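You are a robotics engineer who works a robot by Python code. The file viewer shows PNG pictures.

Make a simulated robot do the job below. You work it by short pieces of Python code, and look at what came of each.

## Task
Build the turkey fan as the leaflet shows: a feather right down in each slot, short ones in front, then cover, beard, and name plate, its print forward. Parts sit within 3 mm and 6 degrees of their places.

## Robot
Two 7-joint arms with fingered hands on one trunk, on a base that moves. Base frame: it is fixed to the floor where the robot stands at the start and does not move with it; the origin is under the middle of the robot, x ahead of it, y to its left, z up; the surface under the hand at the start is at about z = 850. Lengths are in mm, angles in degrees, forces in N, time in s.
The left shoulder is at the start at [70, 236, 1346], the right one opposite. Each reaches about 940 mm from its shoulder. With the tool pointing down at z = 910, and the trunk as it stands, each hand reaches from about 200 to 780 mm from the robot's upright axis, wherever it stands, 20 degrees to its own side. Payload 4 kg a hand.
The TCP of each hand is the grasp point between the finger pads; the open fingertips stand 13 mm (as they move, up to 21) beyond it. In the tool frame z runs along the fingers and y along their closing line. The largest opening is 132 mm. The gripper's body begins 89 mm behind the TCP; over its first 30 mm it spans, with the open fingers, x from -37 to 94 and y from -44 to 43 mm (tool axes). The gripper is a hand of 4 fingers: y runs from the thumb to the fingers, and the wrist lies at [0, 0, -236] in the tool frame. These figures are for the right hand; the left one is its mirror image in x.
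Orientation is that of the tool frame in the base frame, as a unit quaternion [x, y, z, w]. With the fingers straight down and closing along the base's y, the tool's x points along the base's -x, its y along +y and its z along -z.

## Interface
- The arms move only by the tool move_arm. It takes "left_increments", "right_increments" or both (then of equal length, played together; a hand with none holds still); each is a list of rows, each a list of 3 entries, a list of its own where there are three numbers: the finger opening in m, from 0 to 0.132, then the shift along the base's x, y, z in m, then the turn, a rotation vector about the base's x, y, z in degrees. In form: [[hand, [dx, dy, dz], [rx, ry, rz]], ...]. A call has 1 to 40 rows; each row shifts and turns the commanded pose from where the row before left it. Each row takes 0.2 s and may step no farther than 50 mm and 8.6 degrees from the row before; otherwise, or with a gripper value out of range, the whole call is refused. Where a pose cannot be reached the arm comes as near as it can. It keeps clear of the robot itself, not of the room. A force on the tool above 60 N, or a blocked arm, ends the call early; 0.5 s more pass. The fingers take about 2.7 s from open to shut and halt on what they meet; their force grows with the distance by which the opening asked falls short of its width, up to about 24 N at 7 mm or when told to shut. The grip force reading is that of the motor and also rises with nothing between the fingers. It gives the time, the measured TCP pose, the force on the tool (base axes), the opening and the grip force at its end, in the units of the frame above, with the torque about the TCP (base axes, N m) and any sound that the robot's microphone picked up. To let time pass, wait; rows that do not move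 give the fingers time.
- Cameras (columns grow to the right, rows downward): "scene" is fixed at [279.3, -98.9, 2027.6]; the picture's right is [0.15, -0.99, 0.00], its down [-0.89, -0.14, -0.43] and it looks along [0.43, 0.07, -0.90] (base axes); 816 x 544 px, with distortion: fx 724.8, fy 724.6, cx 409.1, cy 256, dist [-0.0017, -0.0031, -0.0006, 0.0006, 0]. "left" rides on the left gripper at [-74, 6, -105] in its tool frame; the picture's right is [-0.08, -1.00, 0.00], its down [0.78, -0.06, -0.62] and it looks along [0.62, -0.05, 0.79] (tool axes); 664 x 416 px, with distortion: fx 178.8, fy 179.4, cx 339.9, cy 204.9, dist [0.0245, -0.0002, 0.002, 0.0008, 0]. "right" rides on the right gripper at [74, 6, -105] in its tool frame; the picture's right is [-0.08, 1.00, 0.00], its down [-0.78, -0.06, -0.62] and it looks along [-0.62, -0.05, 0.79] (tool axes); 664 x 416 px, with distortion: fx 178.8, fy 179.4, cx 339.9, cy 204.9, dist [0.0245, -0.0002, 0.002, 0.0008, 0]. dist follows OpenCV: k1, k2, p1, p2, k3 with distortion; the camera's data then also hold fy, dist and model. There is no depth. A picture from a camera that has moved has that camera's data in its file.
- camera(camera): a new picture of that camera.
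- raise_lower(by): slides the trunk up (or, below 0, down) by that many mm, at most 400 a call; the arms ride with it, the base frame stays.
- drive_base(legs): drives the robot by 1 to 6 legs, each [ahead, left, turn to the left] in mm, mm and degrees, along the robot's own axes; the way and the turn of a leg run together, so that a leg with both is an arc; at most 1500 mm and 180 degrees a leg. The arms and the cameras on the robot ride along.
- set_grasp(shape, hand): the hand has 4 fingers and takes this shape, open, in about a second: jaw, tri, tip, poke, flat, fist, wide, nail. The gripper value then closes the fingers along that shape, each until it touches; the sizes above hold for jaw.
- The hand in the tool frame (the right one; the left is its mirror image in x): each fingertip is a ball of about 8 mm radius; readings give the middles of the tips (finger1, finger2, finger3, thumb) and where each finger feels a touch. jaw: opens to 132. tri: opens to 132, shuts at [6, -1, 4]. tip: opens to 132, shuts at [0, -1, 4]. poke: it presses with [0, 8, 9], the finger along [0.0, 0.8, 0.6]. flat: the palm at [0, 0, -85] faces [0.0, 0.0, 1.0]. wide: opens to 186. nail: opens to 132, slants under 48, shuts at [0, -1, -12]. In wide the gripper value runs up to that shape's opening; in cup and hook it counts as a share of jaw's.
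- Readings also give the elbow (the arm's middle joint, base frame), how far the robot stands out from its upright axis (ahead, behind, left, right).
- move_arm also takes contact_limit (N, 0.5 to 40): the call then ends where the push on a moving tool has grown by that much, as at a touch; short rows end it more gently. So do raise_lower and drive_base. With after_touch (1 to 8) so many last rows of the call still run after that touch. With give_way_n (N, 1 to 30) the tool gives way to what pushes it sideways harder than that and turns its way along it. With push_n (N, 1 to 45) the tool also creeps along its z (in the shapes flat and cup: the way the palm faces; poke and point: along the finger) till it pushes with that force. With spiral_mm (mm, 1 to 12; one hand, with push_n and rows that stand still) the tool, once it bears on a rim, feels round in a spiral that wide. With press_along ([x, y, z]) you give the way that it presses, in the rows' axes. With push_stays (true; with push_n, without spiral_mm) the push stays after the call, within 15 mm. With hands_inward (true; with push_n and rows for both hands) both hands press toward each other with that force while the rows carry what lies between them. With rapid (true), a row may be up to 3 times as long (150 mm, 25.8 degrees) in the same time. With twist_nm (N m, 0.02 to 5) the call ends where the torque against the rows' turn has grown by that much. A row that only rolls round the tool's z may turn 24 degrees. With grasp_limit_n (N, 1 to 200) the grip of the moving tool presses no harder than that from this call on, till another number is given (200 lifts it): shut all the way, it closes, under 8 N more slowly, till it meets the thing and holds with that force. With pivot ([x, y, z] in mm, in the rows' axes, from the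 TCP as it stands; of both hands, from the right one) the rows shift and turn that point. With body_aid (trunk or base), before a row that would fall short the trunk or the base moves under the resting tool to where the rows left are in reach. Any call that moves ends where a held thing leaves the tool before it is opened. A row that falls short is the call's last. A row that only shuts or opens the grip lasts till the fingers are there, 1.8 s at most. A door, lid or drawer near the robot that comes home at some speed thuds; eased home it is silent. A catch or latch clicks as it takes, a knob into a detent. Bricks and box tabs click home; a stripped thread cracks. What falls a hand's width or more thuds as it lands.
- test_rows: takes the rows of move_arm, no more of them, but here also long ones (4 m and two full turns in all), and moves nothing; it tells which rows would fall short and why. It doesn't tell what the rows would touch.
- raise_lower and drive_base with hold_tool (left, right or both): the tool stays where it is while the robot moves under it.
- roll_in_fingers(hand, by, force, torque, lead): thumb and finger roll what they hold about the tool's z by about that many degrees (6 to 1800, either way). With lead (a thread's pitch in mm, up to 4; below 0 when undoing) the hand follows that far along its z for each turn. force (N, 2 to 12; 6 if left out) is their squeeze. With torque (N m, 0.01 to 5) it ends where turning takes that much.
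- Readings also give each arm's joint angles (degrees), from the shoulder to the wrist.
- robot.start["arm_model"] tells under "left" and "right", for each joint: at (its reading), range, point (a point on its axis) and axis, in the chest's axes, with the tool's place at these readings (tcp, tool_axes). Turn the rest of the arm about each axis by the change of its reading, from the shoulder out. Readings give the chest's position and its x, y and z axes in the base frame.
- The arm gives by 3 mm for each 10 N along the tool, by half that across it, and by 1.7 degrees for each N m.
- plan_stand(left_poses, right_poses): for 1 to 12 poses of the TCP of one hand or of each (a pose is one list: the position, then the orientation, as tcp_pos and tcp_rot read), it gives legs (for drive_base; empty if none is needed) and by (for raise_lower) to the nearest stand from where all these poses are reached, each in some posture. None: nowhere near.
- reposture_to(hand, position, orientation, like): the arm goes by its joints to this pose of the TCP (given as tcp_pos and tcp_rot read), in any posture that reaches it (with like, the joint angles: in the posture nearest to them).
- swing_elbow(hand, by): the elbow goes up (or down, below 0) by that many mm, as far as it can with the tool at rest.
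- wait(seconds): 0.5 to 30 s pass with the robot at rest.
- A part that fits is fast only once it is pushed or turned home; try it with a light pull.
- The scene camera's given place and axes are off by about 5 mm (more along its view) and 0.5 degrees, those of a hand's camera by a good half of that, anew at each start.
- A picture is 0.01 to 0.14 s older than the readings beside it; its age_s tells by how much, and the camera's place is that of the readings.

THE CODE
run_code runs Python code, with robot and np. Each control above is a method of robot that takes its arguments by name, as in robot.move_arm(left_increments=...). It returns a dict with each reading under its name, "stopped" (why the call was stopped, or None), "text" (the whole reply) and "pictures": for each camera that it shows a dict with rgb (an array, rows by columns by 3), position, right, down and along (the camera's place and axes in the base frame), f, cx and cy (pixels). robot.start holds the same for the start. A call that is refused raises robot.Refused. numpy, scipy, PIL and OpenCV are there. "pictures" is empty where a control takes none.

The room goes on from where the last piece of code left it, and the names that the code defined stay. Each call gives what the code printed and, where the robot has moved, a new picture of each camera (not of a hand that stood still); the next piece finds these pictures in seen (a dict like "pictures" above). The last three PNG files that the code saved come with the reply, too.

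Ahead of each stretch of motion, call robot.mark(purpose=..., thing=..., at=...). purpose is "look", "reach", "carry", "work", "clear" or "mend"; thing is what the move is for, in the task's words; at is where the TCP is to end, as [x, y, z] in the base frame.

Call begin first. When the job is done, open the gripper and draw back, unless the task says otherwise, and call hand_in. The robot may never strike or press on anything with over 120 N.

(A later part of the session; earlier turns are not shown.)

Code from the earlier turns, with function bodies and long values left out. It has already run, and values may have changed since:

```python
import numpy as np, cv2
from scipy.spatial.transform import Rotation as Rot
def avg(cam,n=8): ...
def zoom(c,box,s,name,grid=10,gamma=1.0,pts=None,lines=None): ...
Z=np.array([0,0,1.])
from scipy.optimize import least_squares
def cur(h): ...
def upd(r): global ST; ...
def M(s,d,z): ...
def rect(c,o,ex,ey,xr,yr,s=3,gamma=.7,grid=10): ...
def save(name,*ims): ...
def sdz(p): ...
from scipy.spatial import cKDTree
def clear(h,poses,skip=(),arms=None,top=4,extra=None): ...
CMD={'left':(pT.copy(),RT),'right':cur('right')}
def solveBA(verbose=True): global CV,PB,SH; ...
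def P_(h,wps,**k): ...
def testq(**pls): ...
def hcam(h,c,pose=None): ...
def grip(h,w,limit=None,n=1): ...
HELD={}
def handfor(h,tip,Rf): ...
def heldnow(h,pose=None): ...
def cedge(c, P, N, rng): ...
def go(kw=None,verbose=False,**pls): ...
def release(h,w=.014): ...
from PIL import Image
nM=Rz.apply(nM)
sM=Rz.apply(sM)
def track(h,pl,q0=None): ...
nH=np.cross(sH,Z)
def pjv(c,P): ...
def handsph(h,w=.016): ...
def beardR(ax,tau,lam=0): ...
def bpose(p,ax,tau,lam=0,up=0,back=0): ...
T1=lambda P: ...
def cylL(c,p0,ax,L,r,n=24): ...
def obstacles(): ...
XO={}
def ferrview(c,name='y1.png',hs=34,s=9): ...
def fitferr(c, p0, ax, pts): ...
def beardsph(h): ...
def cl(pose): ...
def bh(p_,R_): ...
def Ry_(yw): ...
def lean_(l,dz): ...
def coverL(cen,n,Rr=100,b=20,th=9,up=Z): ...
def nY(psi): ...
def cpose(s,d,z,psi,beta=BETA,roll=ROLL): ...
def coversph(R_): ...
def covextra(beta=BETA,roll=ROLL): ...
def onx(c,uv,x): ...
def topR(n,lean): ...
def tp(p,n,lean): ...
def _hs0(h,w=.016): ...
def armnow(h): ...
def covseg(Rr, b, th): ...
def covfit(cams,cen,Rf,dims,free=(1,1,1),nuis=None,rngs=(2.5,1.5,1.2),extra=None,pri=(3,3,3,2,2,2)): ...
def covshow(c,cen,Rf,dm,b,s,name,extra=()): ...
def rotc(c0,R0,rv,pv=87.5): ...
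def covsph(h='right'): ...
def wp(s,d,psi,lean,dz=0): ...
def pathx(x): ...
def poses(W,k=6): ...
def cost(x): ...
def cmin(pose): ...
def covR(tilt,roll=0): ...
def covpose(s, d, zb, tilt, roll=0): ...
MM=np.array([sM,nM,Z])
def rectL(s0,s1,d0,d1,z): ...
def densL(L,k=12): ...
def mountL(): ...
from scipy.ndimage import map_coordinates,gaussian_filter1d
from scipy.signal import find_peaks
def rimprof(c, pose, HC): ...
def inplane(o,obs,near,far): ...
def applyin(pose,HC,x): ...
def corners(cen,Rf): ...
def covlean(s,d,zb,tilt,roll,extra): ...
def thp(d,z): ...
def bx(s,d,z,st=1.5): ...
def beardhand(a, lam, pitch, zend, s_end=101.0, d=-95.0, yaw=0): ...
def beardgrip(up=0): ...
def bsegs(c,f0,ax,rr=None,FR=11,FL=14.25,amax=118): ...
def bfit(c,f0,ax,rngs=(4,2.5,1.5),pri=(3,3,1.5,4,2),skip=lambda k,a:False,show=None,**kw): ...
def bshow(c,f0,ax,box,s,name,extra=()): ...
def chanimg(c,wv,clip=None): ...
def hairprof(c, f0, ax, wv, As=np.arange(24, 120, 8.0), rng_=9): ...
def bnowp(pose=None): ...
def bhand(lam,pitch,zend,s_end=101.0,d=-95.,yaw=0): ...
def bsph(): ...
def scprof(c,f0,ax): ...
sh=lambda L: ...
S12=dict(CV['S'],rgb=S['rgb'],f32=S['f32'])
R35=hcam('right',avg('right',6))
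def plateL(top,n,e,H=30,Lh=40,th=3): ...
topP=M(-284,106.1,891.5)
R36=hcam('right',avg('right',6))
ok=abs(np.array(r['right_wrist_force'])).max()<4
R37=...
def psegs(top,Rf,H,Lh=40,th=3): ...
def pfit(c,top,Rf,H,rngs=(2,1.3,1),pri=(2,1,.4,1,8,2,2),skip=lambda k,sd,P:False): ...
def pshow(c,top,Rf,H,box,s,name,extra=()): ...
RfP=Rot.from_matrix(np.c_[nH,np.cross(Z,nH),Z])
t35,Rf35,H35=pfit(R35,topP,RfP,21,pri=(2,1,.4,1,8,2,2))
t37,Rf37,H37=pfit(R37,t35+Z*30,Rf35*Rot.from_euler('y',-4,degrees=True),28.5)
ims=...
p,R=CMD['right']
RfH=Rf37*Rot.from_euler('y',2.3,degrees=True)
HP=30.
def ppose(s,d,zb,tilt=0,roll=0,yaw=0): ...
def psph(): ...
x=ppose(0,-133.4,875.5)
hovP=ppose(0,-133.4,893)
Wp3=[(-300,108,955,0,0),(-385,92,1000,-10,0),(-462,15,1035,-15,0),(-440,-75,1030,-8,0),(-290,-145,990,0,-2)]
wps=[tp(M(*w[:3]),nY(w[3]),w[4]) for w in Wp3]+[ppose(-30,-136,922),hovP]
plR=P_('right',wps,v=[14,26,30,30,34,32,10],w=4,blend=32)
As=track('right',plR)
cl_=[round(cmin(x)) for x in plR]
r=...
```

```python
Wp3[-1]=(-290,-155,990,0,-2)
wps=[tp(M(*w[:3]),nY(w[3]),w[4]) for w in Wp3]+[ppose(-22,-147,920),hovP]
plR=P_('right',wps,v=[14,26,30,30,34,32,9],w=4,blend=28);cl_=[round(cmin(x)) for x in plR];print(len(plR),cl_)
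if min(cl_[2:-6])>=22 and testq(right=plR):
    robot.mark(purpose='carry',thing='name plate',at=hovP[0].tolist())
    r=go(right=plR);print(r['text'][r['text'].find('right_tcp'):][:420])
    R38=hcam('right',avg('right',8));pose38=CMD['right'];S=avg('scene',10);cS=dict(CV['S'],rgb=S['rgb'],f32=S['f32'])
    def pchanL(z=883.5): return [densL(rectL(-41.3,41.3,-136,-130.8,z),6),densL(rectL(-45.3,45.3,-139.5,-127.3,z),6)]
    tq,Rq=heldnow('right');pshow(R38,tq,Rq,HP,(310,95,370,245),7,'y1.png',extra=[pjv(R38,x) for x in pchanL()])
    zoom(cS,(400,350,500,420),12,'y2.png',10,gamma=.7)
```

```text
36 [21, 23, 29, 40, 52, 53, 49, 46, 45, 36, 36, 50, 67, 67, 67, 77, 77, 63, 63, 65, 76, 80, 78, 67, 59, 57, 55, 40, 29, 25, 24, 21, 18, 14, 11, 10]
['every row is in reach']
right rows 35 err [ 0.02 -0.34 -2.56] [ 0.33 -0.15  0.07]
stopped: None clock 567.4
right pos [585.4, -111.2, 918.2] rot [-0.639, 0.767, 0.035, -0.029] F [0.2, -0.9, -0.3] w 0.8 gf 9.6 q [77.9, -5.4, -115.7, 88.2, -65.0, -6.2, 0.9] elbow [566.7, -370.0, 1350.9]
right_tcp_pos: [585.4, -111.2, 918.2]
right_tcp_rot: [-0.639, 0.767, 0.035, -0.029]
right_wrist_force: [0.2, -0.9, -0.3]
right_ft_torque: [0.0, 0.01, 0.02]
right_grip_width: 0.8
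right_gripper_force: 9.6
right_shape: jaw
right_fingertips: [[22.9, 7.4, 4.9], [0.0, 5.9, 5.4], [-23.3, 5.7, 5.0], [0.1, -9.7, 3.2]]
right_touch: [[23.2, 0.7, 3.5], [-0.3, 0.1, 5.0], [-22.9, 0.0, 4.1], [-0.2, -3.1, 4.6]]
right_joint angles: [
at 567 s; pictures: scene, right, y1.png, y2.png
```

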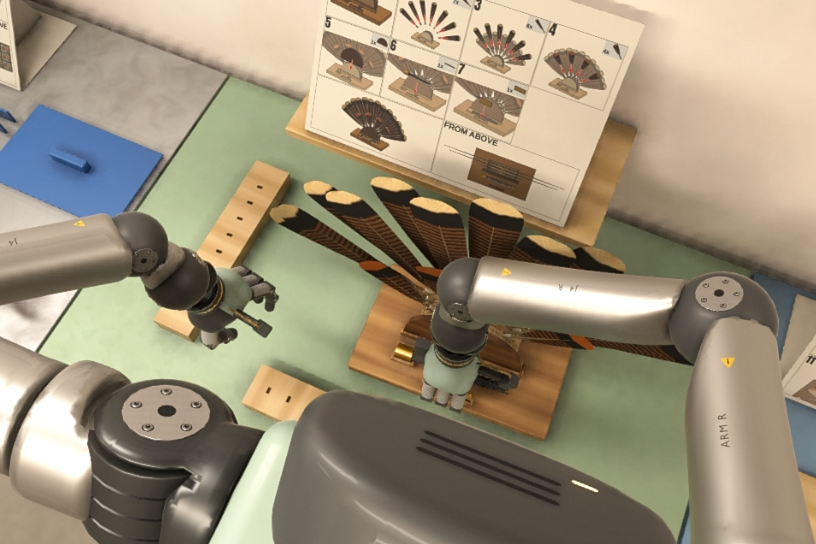

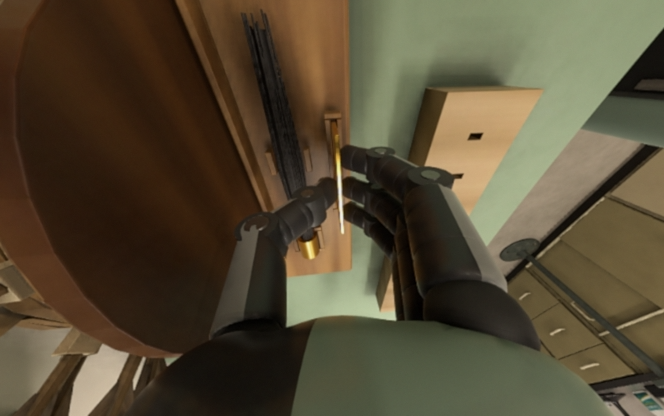

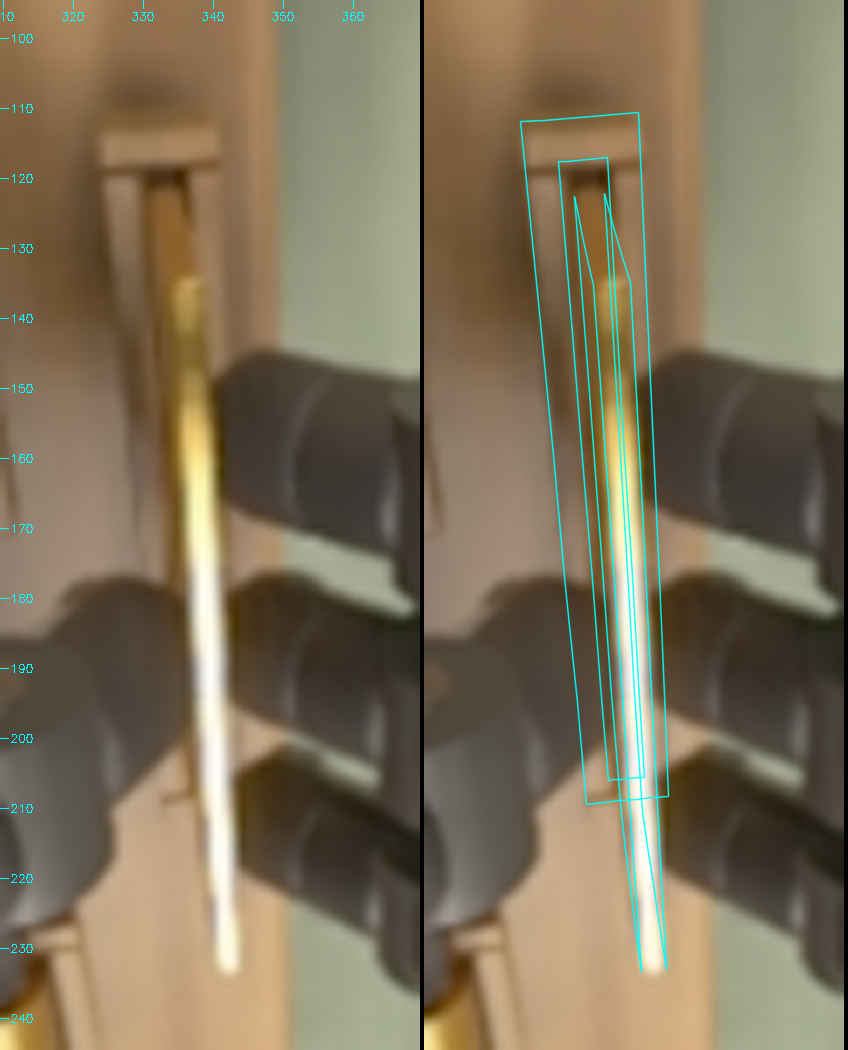

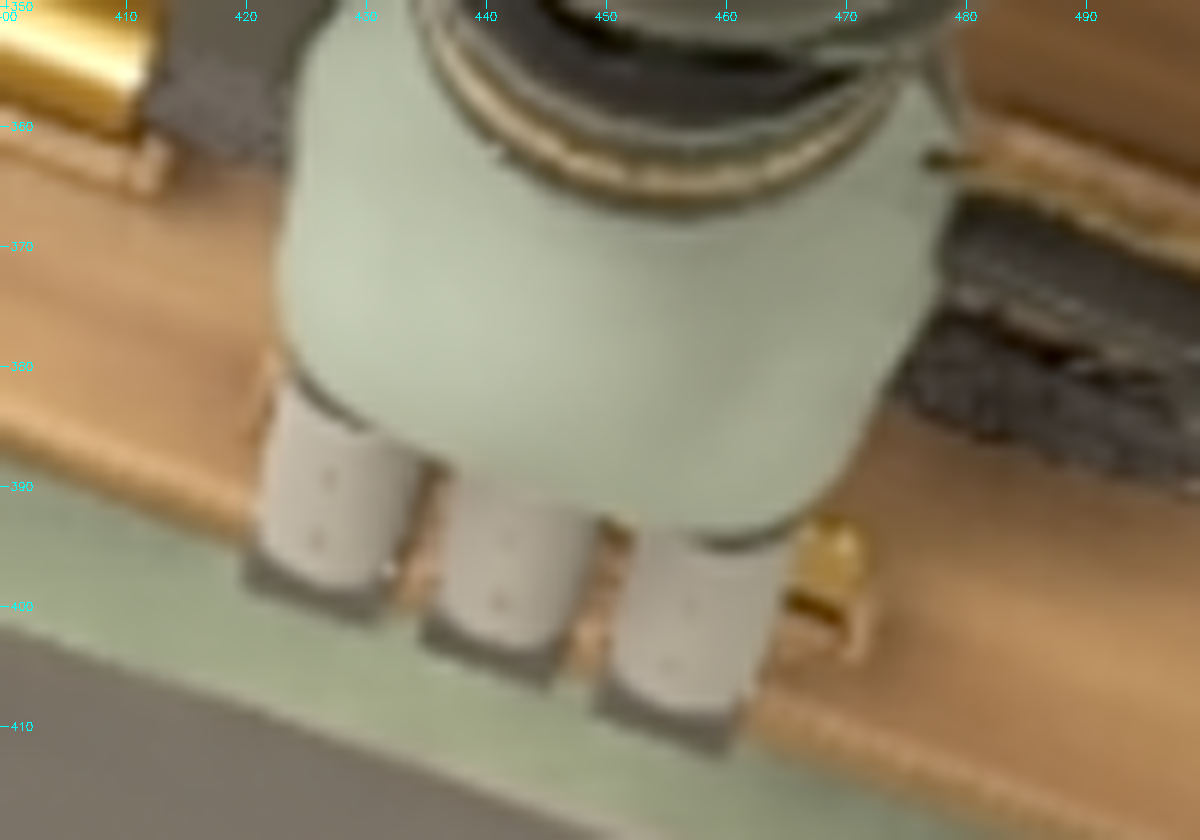

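```python
print(sdz(R38['position']),sdz(tq))
ims=[rect(R38,M(0,0,z),-sM,nM,(-60,55),(-146,-120),s=12,gamma=.8,grid=5) for z in(883.5,893,923)]
save('y1.png',np.vstack(ims))
def prof(c,z,s0,s1,d0=-146,d1=-120,h=.35):
    im=rect(c,M(0,0,z),-sM,nM,(-s1,-s0),(d0,d1),s=10,gamma=1,grid=0).astype(float).mean(1);ds=np.arange(d1,d0,-.1)[:len(im)]
    v=np.c_[im.mean(1),1.5*(im[:,0]-im[:,1]),im[:,1]-im[:,2]];g=gaussian_filter1d(v,2,axis=0,order=1);gn=np.linalg.norm(g,axis=1);pk=find_peaks(gn,height=h)[0]
    print(z,(s0,s1),[(float(round(ds[i],1)),float(round(gn[i]*np.sign(g[i,0]),1))) for i in pk])
def profs(c,z,d0,d1,s0,s1,h=.35):
    im=rect(c,M(0,0,z),-sM,nM,(-s1,-s0),(d0,d1),s=10,gamma=1,grid=0).astype(float).mean(0);ss=-np.arange(-s1,-s0,.1)[:len(im)]
    v=np.c_[im.mean(1),1.5*(im[:,0]-im[:,1]),im[:,1]-im[:,2]];g=gaussian_filter1d(v,2,axis=0,order=1);gn=np.linalg.norm(g,axis=1);pk=find_peaks(gn,height=h)[0]
    print(z,(d0,d1),[(float(round(ss[i],1)),float(round(gn[i]*np.sign(g[i,0]),1))) for i in pk])
prof(R38,883.5,-44,-42);prof(R38,883.5,-39,-36);prof(R38,883.5,-20,-10);prof(R38,883.5,0,10);prof(R38,893,-40,-38.5);prof(R38,923,-38,-32);prof(R38,923,30,38)
profs(R38,883.5,-130.5,-128.5,-50,-30);profs(R38,883.5,-139,-137,-50,-30);profs(R38,893,-134.3,-132.5,-50,-30);profs(R38,923,-134.3,-132.5,-50,-30);profs(R38,923,-134.3,-132.5,30,50);profs(R38,883.5,-130.5,-128.5,35,55)
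```

```text
[ -70.7  -127.29 1027.91] [  -0.  -133.4  923. ]
883.5 (-44, -42) [(-120.8, 0.4), (-124.8, -0.6), (-125.2, -0.6), (-127.6, 3.3), (-134.0, 0.5), (-139.7, -2.0), (-141.4, 0.6), (-143.0, 1.5), (-145.5, -2.4)]
883.5 (-39, -36) [(-124.0, -0.7), (-125.7, -0.4), (-127.6, 3.5), (-130.9, -3.3), (-132.7, 1.6), (-135.4, -2.3), (-136.7, 4.2), (-139.7, -1.1), (-141.2, 0.4), (-142.9, 1.5), (-145.6, 2.2)]
883.5 (-20, -10) [(-127.2, -2.3), (-130.0, 1.0), (-131.3, -1.4), (-133.9, 4.9), (-137.0, -5.1), (-140.5, -0.5)]
883.5 (0, 10) [(-123.1, -0.4), (-126.9, -0.4), (-128.3, 1.1), (-130.6, -2.2), (-134.0, 10.1), (-137.1, -9.2), (-139.4, 1.9), (-141.4, -0.5), (-142.2, -0.6), (-143.3, -0.5), (-145.2, 1.4)]
893 (-40, -38.5) [(-122.7, -0.4), (-124.1, -0.7), (-127.6, 3.5), (-130.7, -3.2), (-132.3, 2.0), (-134.9, -3.1), (-136.1, 4.1), (-138.9, -1.1), (-140.2, 0.4), (-141.9, 1.6), (-144.6, 3.0), (-145.2, 2.8)]
923 (-38, -32) [(-123.7, -0.5), (-124.5, -0.5), (-127.1, -1.6), (-129.3, 1.5), (-130.2, -1.9), (-131.0, 1.5), (-132.3, 2.7), (-133.9, -1.6), (-134.8, 2.4), (-136.3, -2.5), (-138.7, 0.8), (-141.0, 2.9), (-142.9, 0.7), (-143.4, 0.6), (-144.2, 0.6), (-144.7, 0.7)]
923 (30, 38) [(-125.0, -0.5), (-129.5, 0.7), (-132.2, 9.5), (-134.3, -7.7), (-136.4, 1.1), (-137.5, 0.5), (-140.1, -3.1), (-140.8, -3.4), (-142.4, -1.0), (-143.3, -0.9), (-144.1, -0.8), (-145.0, -0.8), (-145.6, -0.8)]
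883.5 (-130.5, -128.5) [(-30.5, 0.4), (-31.4, 0.4), (-31.9, 0.4), (-32.9, 0.4), (-33.3, 0.4), (-35.6, 0.4), (-36.4, 0.5), (-37.0, 0.5), (-37.8, 0.6), (-38.4, 0.4), (-39.9, -4.1), (-41.1, 4.3), (-44.1, -2.7), (-46.1, -1.0), (-47.7, 0.5), (-49.0, 0.8), (-49.5, 0.8)]
883.5 (-139, -137) [(-38.0, 0.5), (-39.7, -2.9), (-41.1, 4.1), (-43.9, -2.5), (-45.7, 0.6), (-48.6, 0.5)]
893 (-134.3, -132.5) [(-30.6, -0.7), (-31.6, -0.9), (-40.6, -3.7), (-42.9, 6.1), (-45.8, -2.9), (-47.3, -1.1), (-47.6, -1.1), (-49.6, 0.8)]
923 (-134.3, -132.5) [(-30.3, -1.7), (-32.7, -2.1), (-36.2, 2.2), (-37.4, 1.3), (-38.6, 0.8), (-39.7, 1.3), (-40.4, -4.9), (-44.4, -0.8), (-44.9, -0.9), (-45.3, -0.9), (-47.2, -2.5), (-49.0, 7.5)]
923 (-134.3, -132.5) [(42.2, 0.8), (40.0, 4.0), (38.8, 2.2), (37.4, 0.5), (32.7, -0.5), (31.9, -0.6), (30.7, -0.5)]
883.5 (-130.5, -128.5) [(45.6, -2.2), (43.0, 2.2), (40.0, -0.4), (38.4, -0.9), (37.2, -2.2), (36.1, -2.7)]
at 567 s; pictures: y1.png
```

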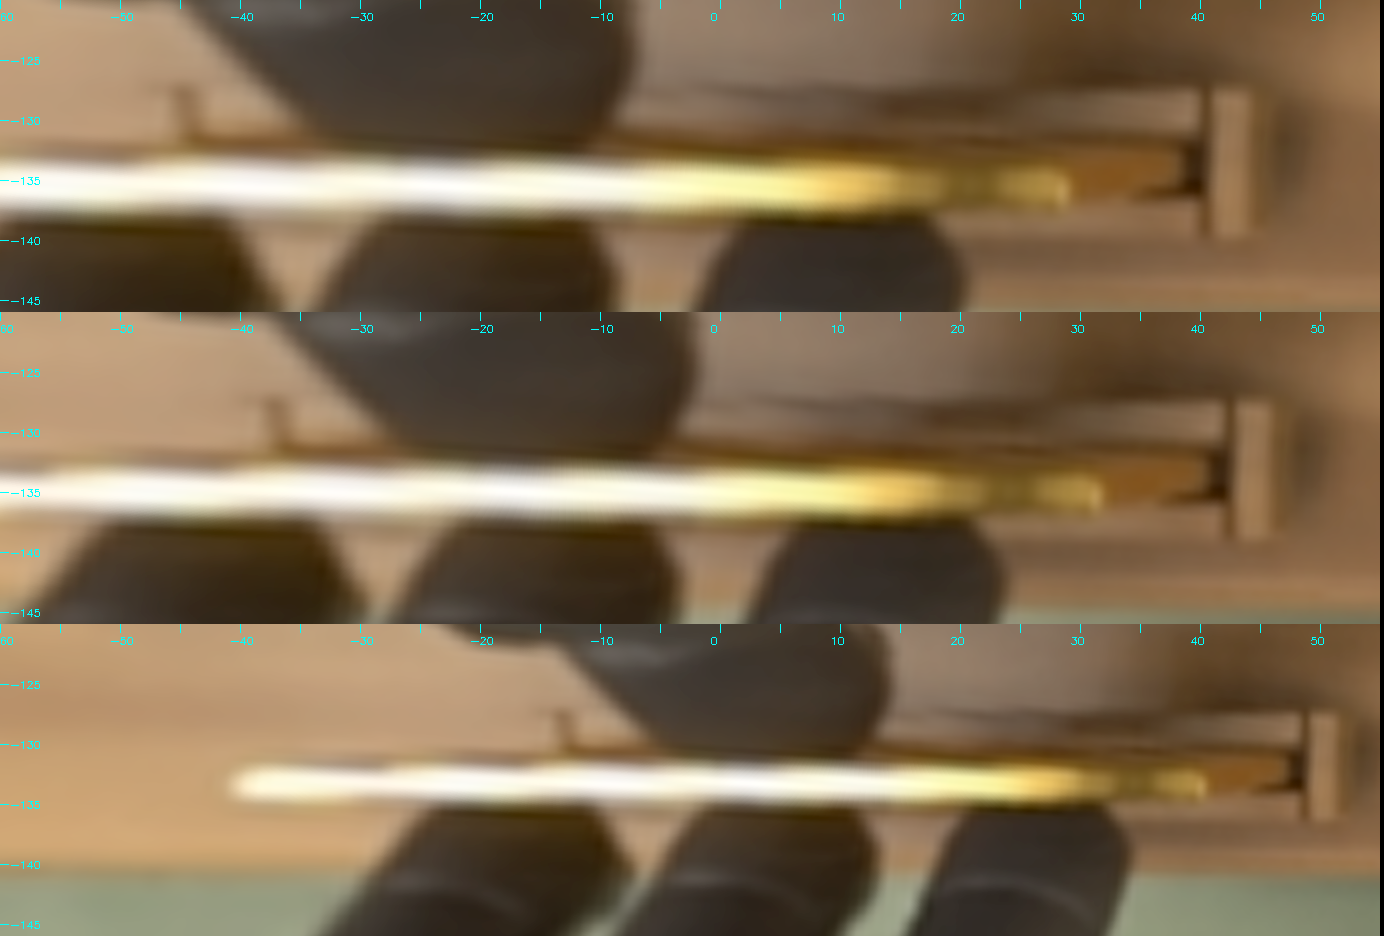

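```python
wps=[ppose(.6,-133.5,887.5),ppose(.6,-133.5,872.5)]
plR=P_('right',wps,v=[2.5,1.6],w=2,blend=1.5,acc=1.5)
robot.mark(purpose='carry',thing='name plate',at=ppose(.6,-133.5,877)[0].tolist())
r=go(dict(contact_limit=4),right=plR);print(r['text'][r['text'].find('right_tcp'):][:420])
tq,Rq=heldnow('right');print('bottom (model)',sdz(tq-Rq.apply([0,0,HP])),'F',MM@np.array(r['right_wrist_force']))
R39=hcam('right',avg('right',8));pose39=CMD['right']
pshow(R39,tq,Rq,HP,(310,95,370,245),7,'y1.png',extra=[pjv(R39,x) for x in pchanL()])
save('y2.png',np.vstack([rect(R39,M(0,0,z),-sM,nM,(-60,55),(-146,-120),s=12,gamma=.8,grid=5) for z in(883.5,tq[2])]))
```

```text
right rows 14 err [-0.91 -0.95 10.14] [ 0.33 -0.15  0.07]
stopped: stopped in row 8 (right hand): the force on the tool changed by as much as was asked; the commanded pose now lies on the row's line, as far along as the tool got clock 569.6
right pos [584.5, -111.2, 910.4] rot [-0.639, 0.767, 0.035, -0.029] F [-0.9, -0.9, 0.9] w 0.1 gf 10.3 q [77.0, -5.7, -116.3, 87.1, -64.3, -6.6, 0.1] elbow [567.8, -366.1, 1349.6]
right_tcp_pos: [584.5, -111.2, 910.4]
right_tcp_rot: [-0.639, 0.767, 0.035, -0.029]
right_wrist_force: [-0.9, -0.9, 0.9]
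right_ft_torque: [0.02, -0.02, 0.02]
right_grip_width: 0.1
right_gripper_force: 10.3
right_shape: jaw
right_fingertips: [[22.9, 7.4, 4.9], [0.0, 5.9, 5.4], [-23.6, 5.2, 4.5], [0.1, -9.7, 3.2]]
right_touch: [[23.3, 0.5, 5.1], [-0.2, -0.3, 5.1], [-23.2, -0.8, 4.3], [0.0, -2.4, 4.2]]
right_joint angle
bottom (model) [   0.6  -133.5   882.64] F [-1.07 -0.69  0.9 ]
at 570 s; pictures: scene, right, y1.png, y2.png
```

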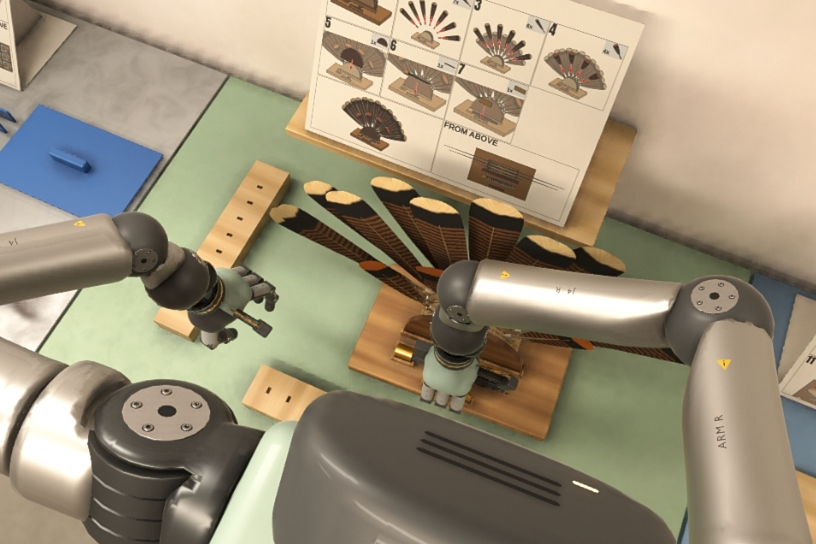

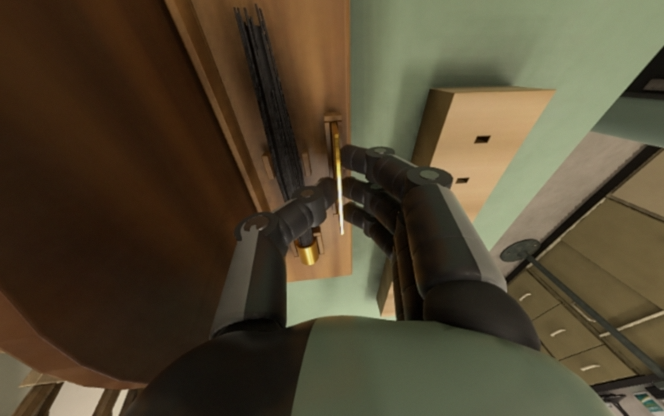

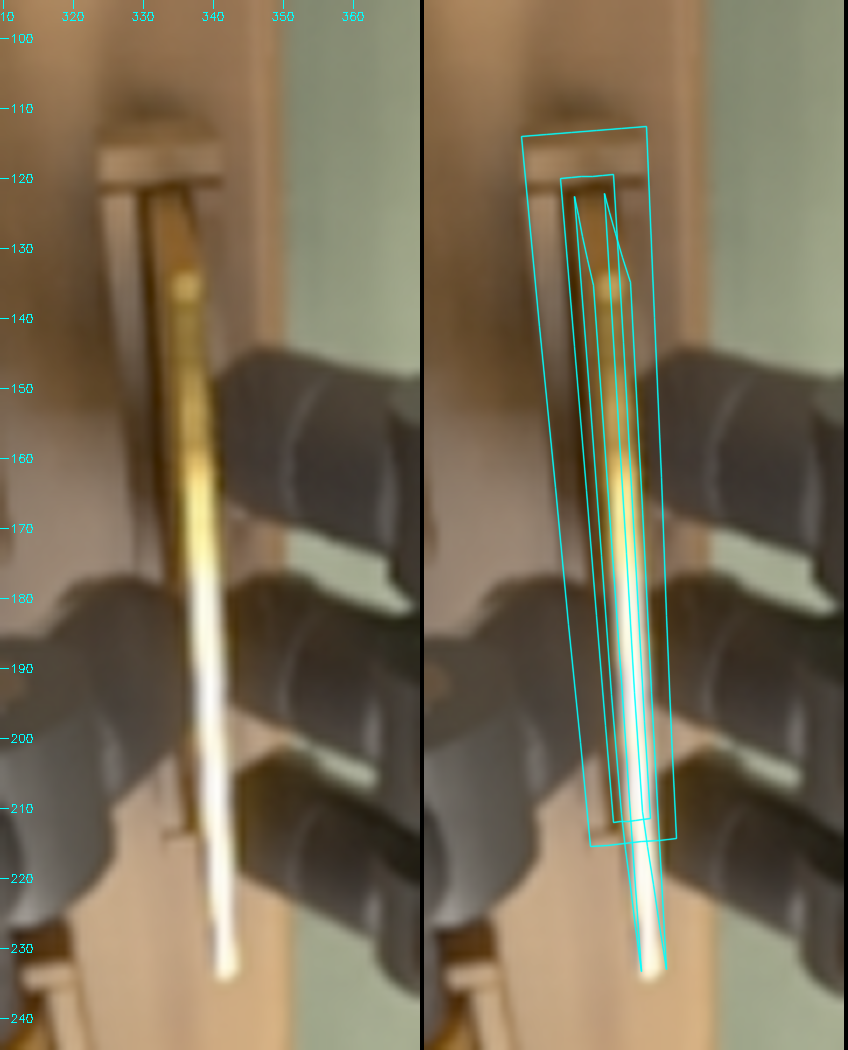

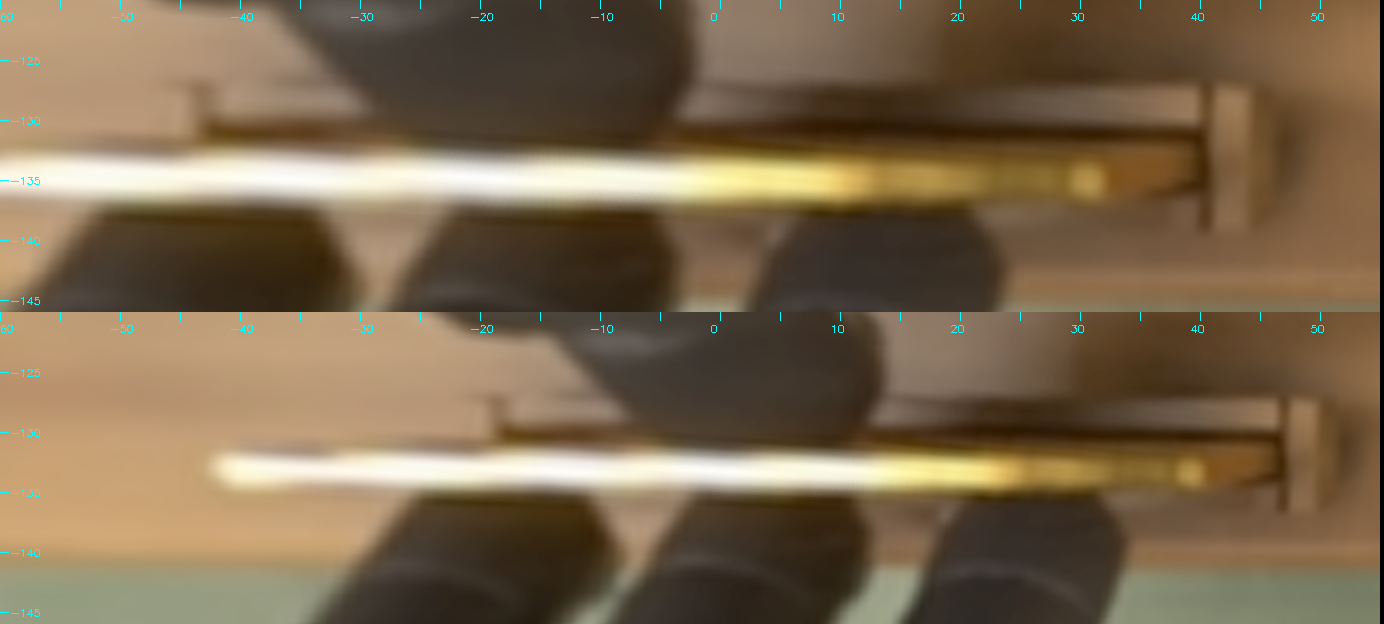

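```python
cHov=cS;S=avg('scene',24);cNow=dict(CV['S'],rgb=S['rgb'],f32=S['f32'])
ims=[rect(c,M(0,0,883.5),-sM,nM,(15,55),(-146,-110),s=12,gamma=.8,grid=5) for c in(S12,cHov,cNow)]
save('y1.png',*ims)
for c in(S12,cHov,cNow):
    prof(c,883.5,-38,-33,-146,-112,.3)
ims=[]
for c in(R38,R39):
    zoom(c,(320,108,346,146),24,'y2.png',5,gamma=.6);ims.append(np.array(Image.open('y2.png')))
save('y2.png',*ims)
zoom(S12,(445,70,535,140),14,'z1.png',10,gamma=1)
```

```text
883.5 (-38, -33) [(-112.5, 0.5), (-114.3, 0.5), (-122.3, -0.4), (-123.2, -0.4), (-124.4, -0.5), (-127.4, 2.4), (-130.8, -3.7), (-136.0, 1.9), (-139.3, -2.2), (-142.0, 1.0), (-145.5, 0.8)]
883.5 (-38, -33) [(-116.0, -0.3), (-117.5, -0.3), (-119.3, -0.3), (-121.2, -0.6), (-123.8, 2.0), (-126.5, -0.7), (-133.1, -3.2), (-136.1, 3.1), (-139.2, -0.7), (-142.3, -0.8), (-145.6, 0.8)]
883.5 (-38, -33) [(-119.2, -0.5), (-121.1, -0.4), (-125.8, 1.6), (-129.8, -0.4), (-135.0, -1.5), (-138.5, 1.5), (-142.1, -0.7), (-145.5, 0.8)]
at 570 s; pictures: y1.png, y2.png, z1.png
```

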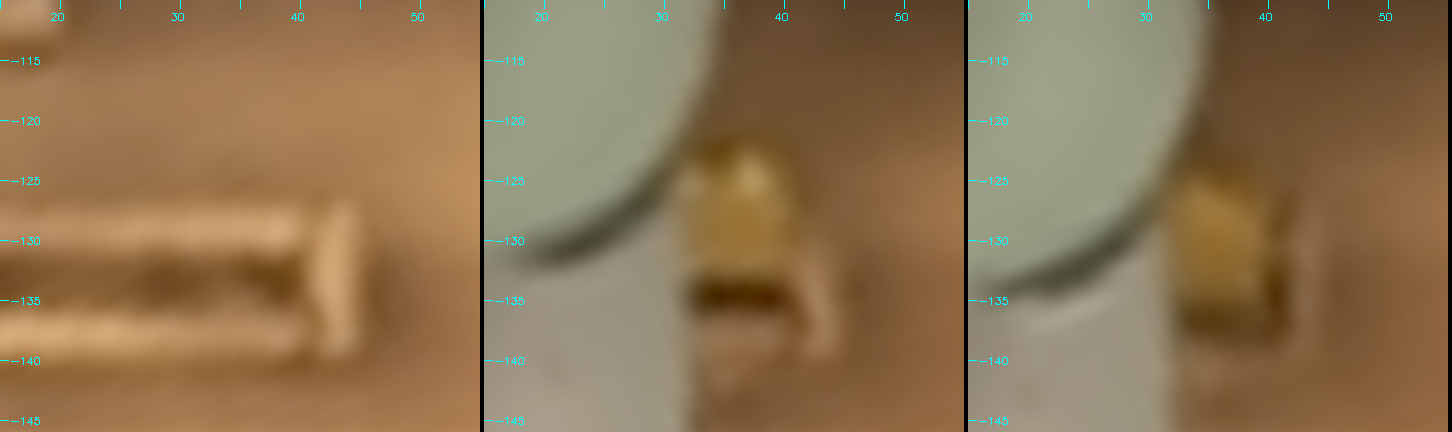

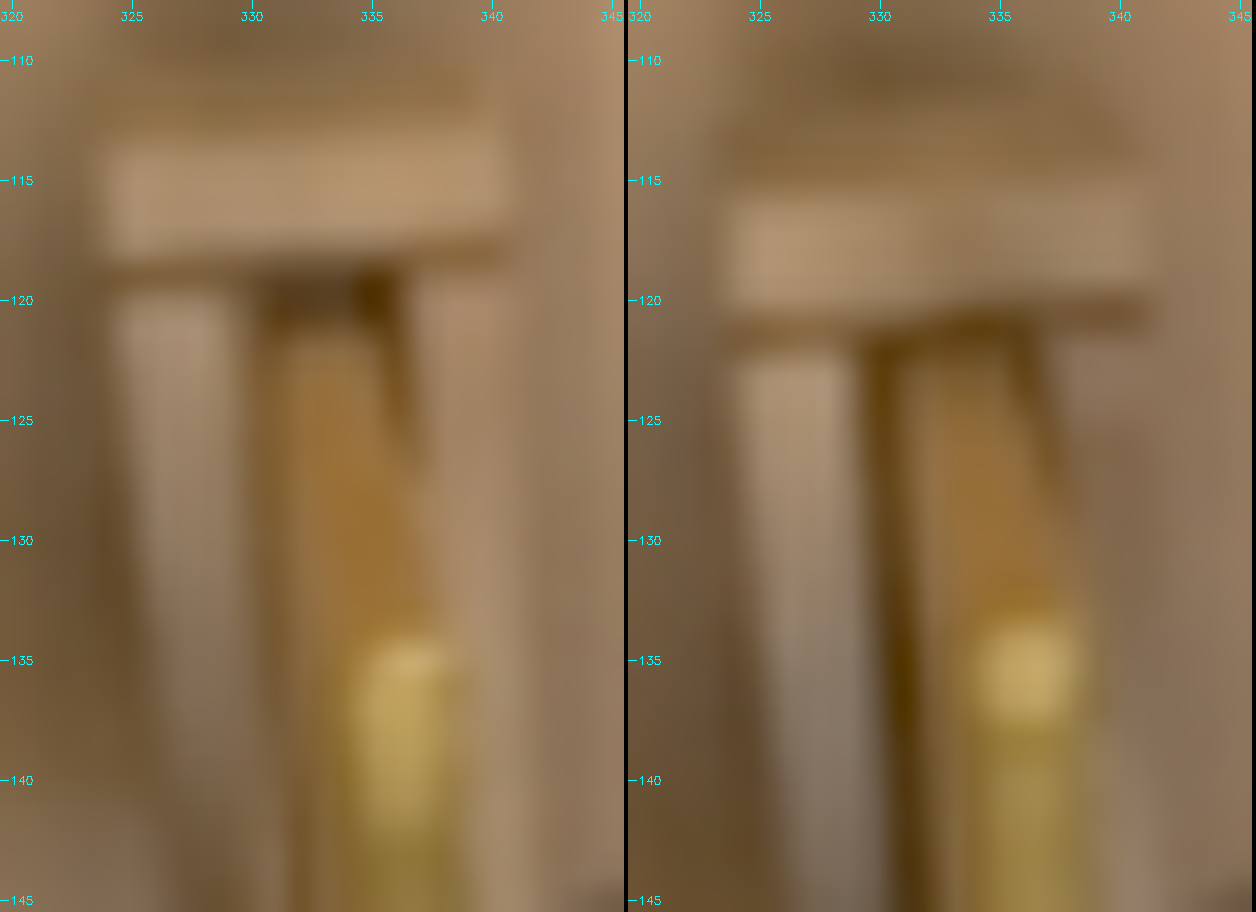

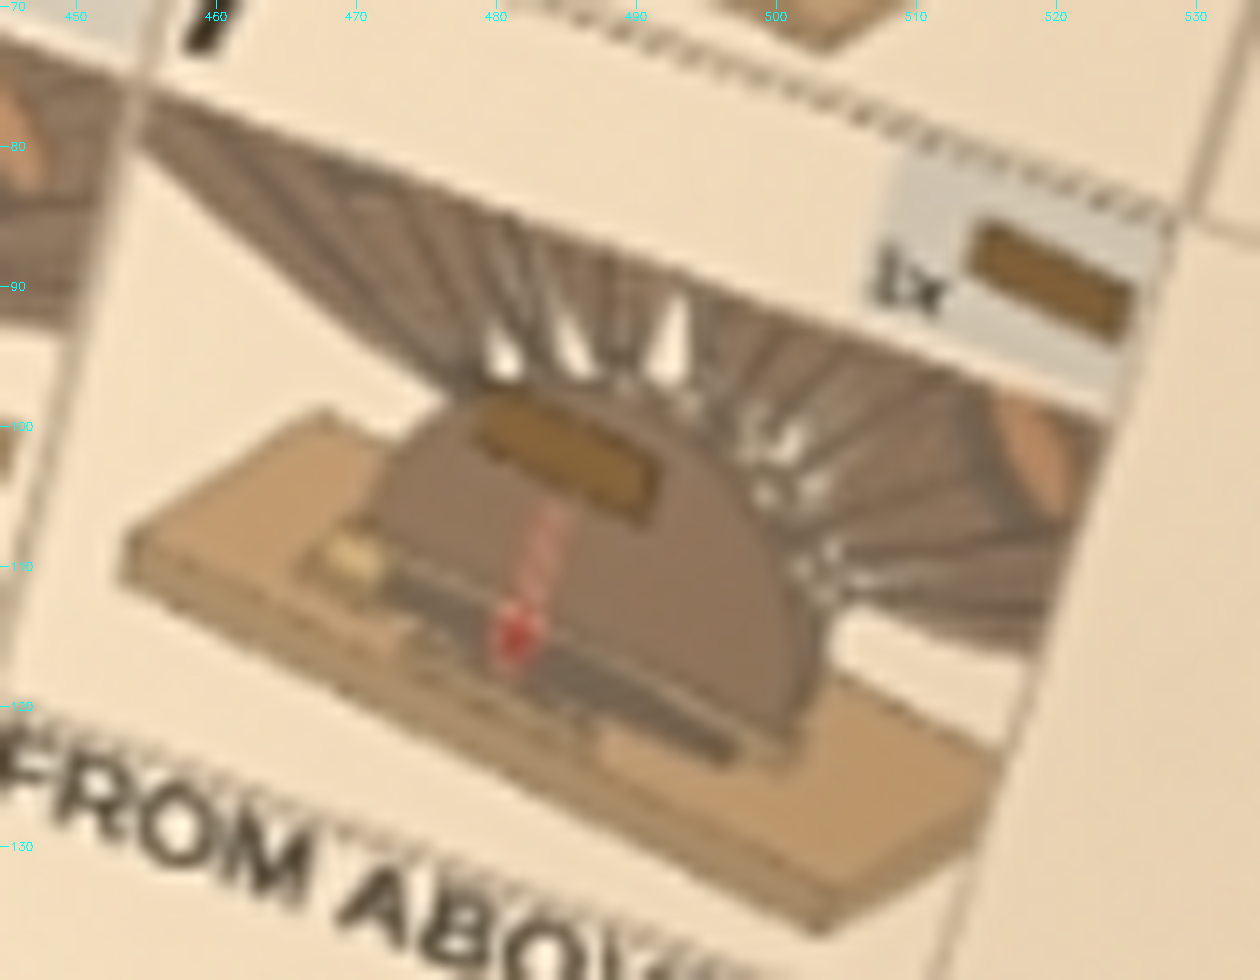

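```python
robot.mark(purpose='work',thing='name plate',at=(CMD['right'][0]-Z*6).tolist())
r=upd(robot.move_arm(right_increments=[[0,[0,0,0],[0,0,0]]]*3,push_n=8,spiral_mm=1.5,press_along=[0,0,-1],grasp_limit_n=22))
print(r['text'][r['text'].find('right_tcp'):]);print(r['stopped'])
pa=cur('right');print(sdz(pa[0]),sdz(CMD['right'][0]))
R40=hcam('right',avg('right',8),pa)
ims=[]
for c in(R39,R40):
    zoom(c,(315,100,360,245),7,'y1.png',10,gamma=.6);ims.append(np.array(Image.open('y1.png')))
save('y1.png',*ims)
save('y2.png',rect(R40,M(0,0,883.5),-sM,nM,(-60,55),(-146,-120),s=12,gamma=.8,grid=5))
```

```text
right_tcp_pos: [581.6, -111.4, 903.1]
right_tcp_rot: [-0.64, 0.767, 0.035, -0.028]
right_wrist_force: [1.4, 1.9, 3.1]
right_mean force: [-0.7, -1.01, 4.48]
right_ft_torque: [-0.02, -0.02, -0.06]
right_grip_width: 0.6
right_gripper_force: 22.0
right_shape: jaw
right_fingertips: [[22.9, 6.3, 4.6], [-0.1, 4.9, 5.0], [-23.6, 5.2, 4.5], [0.3, -9.7, 3.7]]
right_touch: [[22.6, -0.4, 3.7], [-0.2, 0.0, 3.8], [-23.7, -1.6, 4.0], [0.2, -3.3, 4.2]]
right_joint angles: [75.8, -5.2, -116.0, 86.7, -64.4, -7.9, -0.5]
right_elbow: [568.5, -370.3, 1340.0]
right joints allow a turn about the tool's z of: [180.0, -190.0]
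the right tool went since the first touch: [-1.2, -0.8, 0.1]
trunk travel left (down, up): [-918.0, 22.0]
robot x, y, heading: [215.9, -106.4, -13.5]
stands out: [470.0, 288.0, 658.0, 295.0]
chest position: [221.7, -103.4, 1440.0]
chest axes: [[0.9733, -0.2295, -0.0027], [0.2295, 0.9733, -0.0025], [0.0032, 0.0018, 1.0]]
stops so far: 1
None
[  -1.86 -138.    903.1 ] [   0.05 -134.51  910.4 ]
at 587 s; pictures: scene, right, y1.png, y2.png
```

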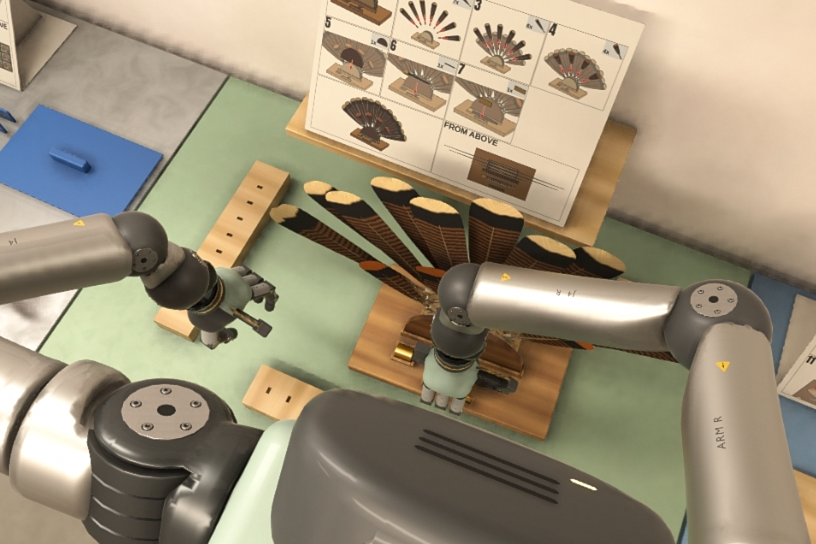

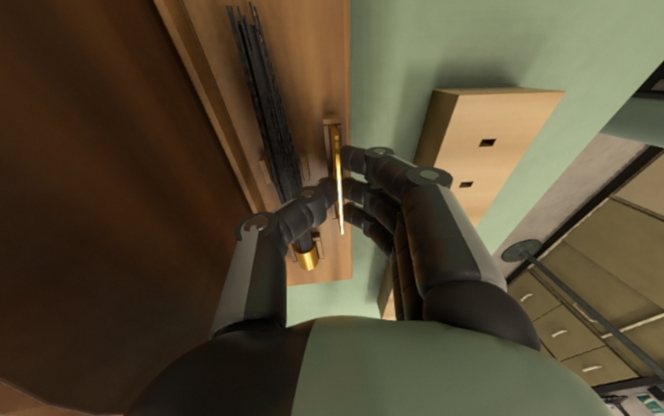

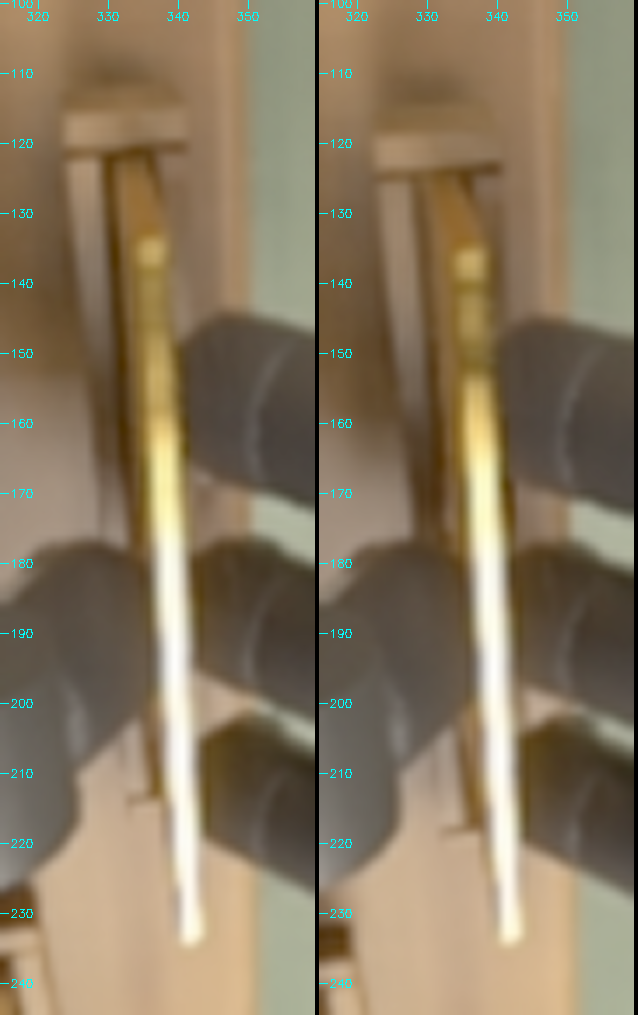

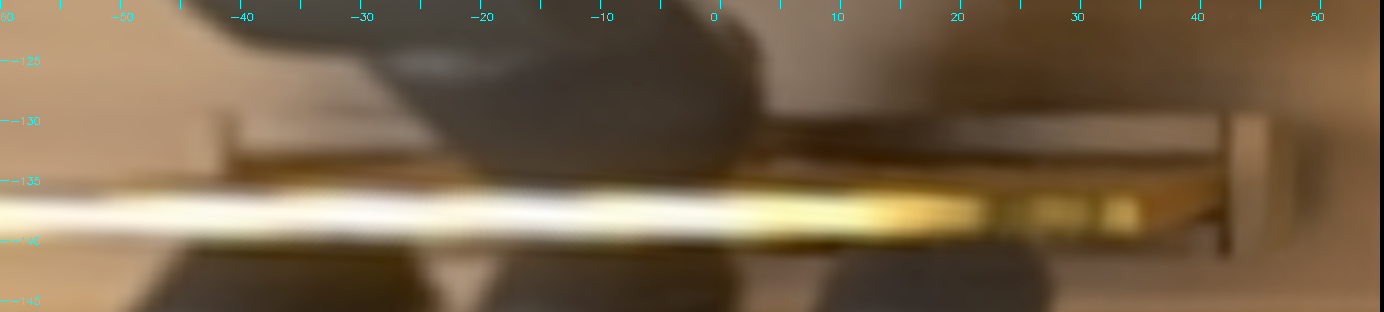

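```python
robot.mark(purpose='clear',thing='name plate',at=cur('right')[0].tolist())
release('right',.014);CMD['right']=(cur('right')[0],CMD['right'][1])
R41=hcam('right',avg('right',8));print(sdz(R41['position']),sdz(CMD['right'][0]))
ims=[]
for c in(R40,R41):
    zoom(c,(315,100,360,245),7,'y1.png',10,gamma=.6);ims.append(np.array(Image.open('y1.png')))
save('y1.png',*ims)
save('y2.png',np.vstack([rect(R41,M(0,0,z),-sM,nM,(-60,55),(-148,-122),s=12,gamma=.8,grid=5) for z in(884.5,905.5)]))
prof(R41,884.5,-46,-44,-148,-122);prof(R41,884.5,-41,-39.5,-148,-122);prof(R41,905.5,-38,-30,-148,-122,1);prof(R41,905.5,25,35,-148,-122,1)
profs(R41,884.5,-132.5,-130.5,-50,-35);profs(R41,884.5,-132.5,-130.5,35,50)
```

```text
open 15.9 [-0.7, 0.3, 0.2] []
[ -71.17 -128.3  1011.55] [  -1.01 -135.42  904.4 ]
884.5 (-46, -44) [(-127.2, -1.4), (-130.5, -0.4), (-138.8, 1.0), (-141.4, 0.4), (-142.8, 1.7), (-143.8, -1.1), (-145.5, 3.4), (-145.9, 3.5)]
884.5 (-41, -39.5) [(-123.6, -0.5), (-125.8, -0.4), (-126.7, -0.6), (-128.0, -0.8), (-130.5, -1.6), (-131.0, -1.5), (-132.3, 0.8), (-134.1, 0.4), (-135.0, -1.0), (-136.4, 1.9), (-138.6, 1.0), (-139.3, 1.2), (-142.6, 1.9), (-143.7, -1.3), (-145.4, -3.2), (-145.9, 3.3)]
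905.5 (-38, -30) [(-127.8, 3.1), (-130.1, -5.8), (-131.2, 3.5), (-132.5, 4.9), (-134.4, -3.6), (-135.3, 2.7), (-140.1, 1.4), (-142.8, 3.0)]
905.5 (25, 35) [(-130.8, -1.9), (-132.2, 9.9), (-134.5, -8.0), (-142.1, -3.1), (-142.8, 3.2), (-146.2, -1.0)]
884.5 (-132.5, -130.5) [(-39.8, -1.3), (-41.2, 4.9), (-44.1, -2.9), (-46.4, -1.1), (-48.6, 0.7), (-49.1, 0.7)]
884.5 (-132.5, -130.5) [(49.6, -0.4), (45.3, 0.7), (42.9, -3.4), (40.7, 0.7), (39.5, 0.7), (37.0, -0.4), (36.6, -0.4), (35.7, -0.4)]
at 589 s; pictures: scene, right, y1.png, y2.png
```

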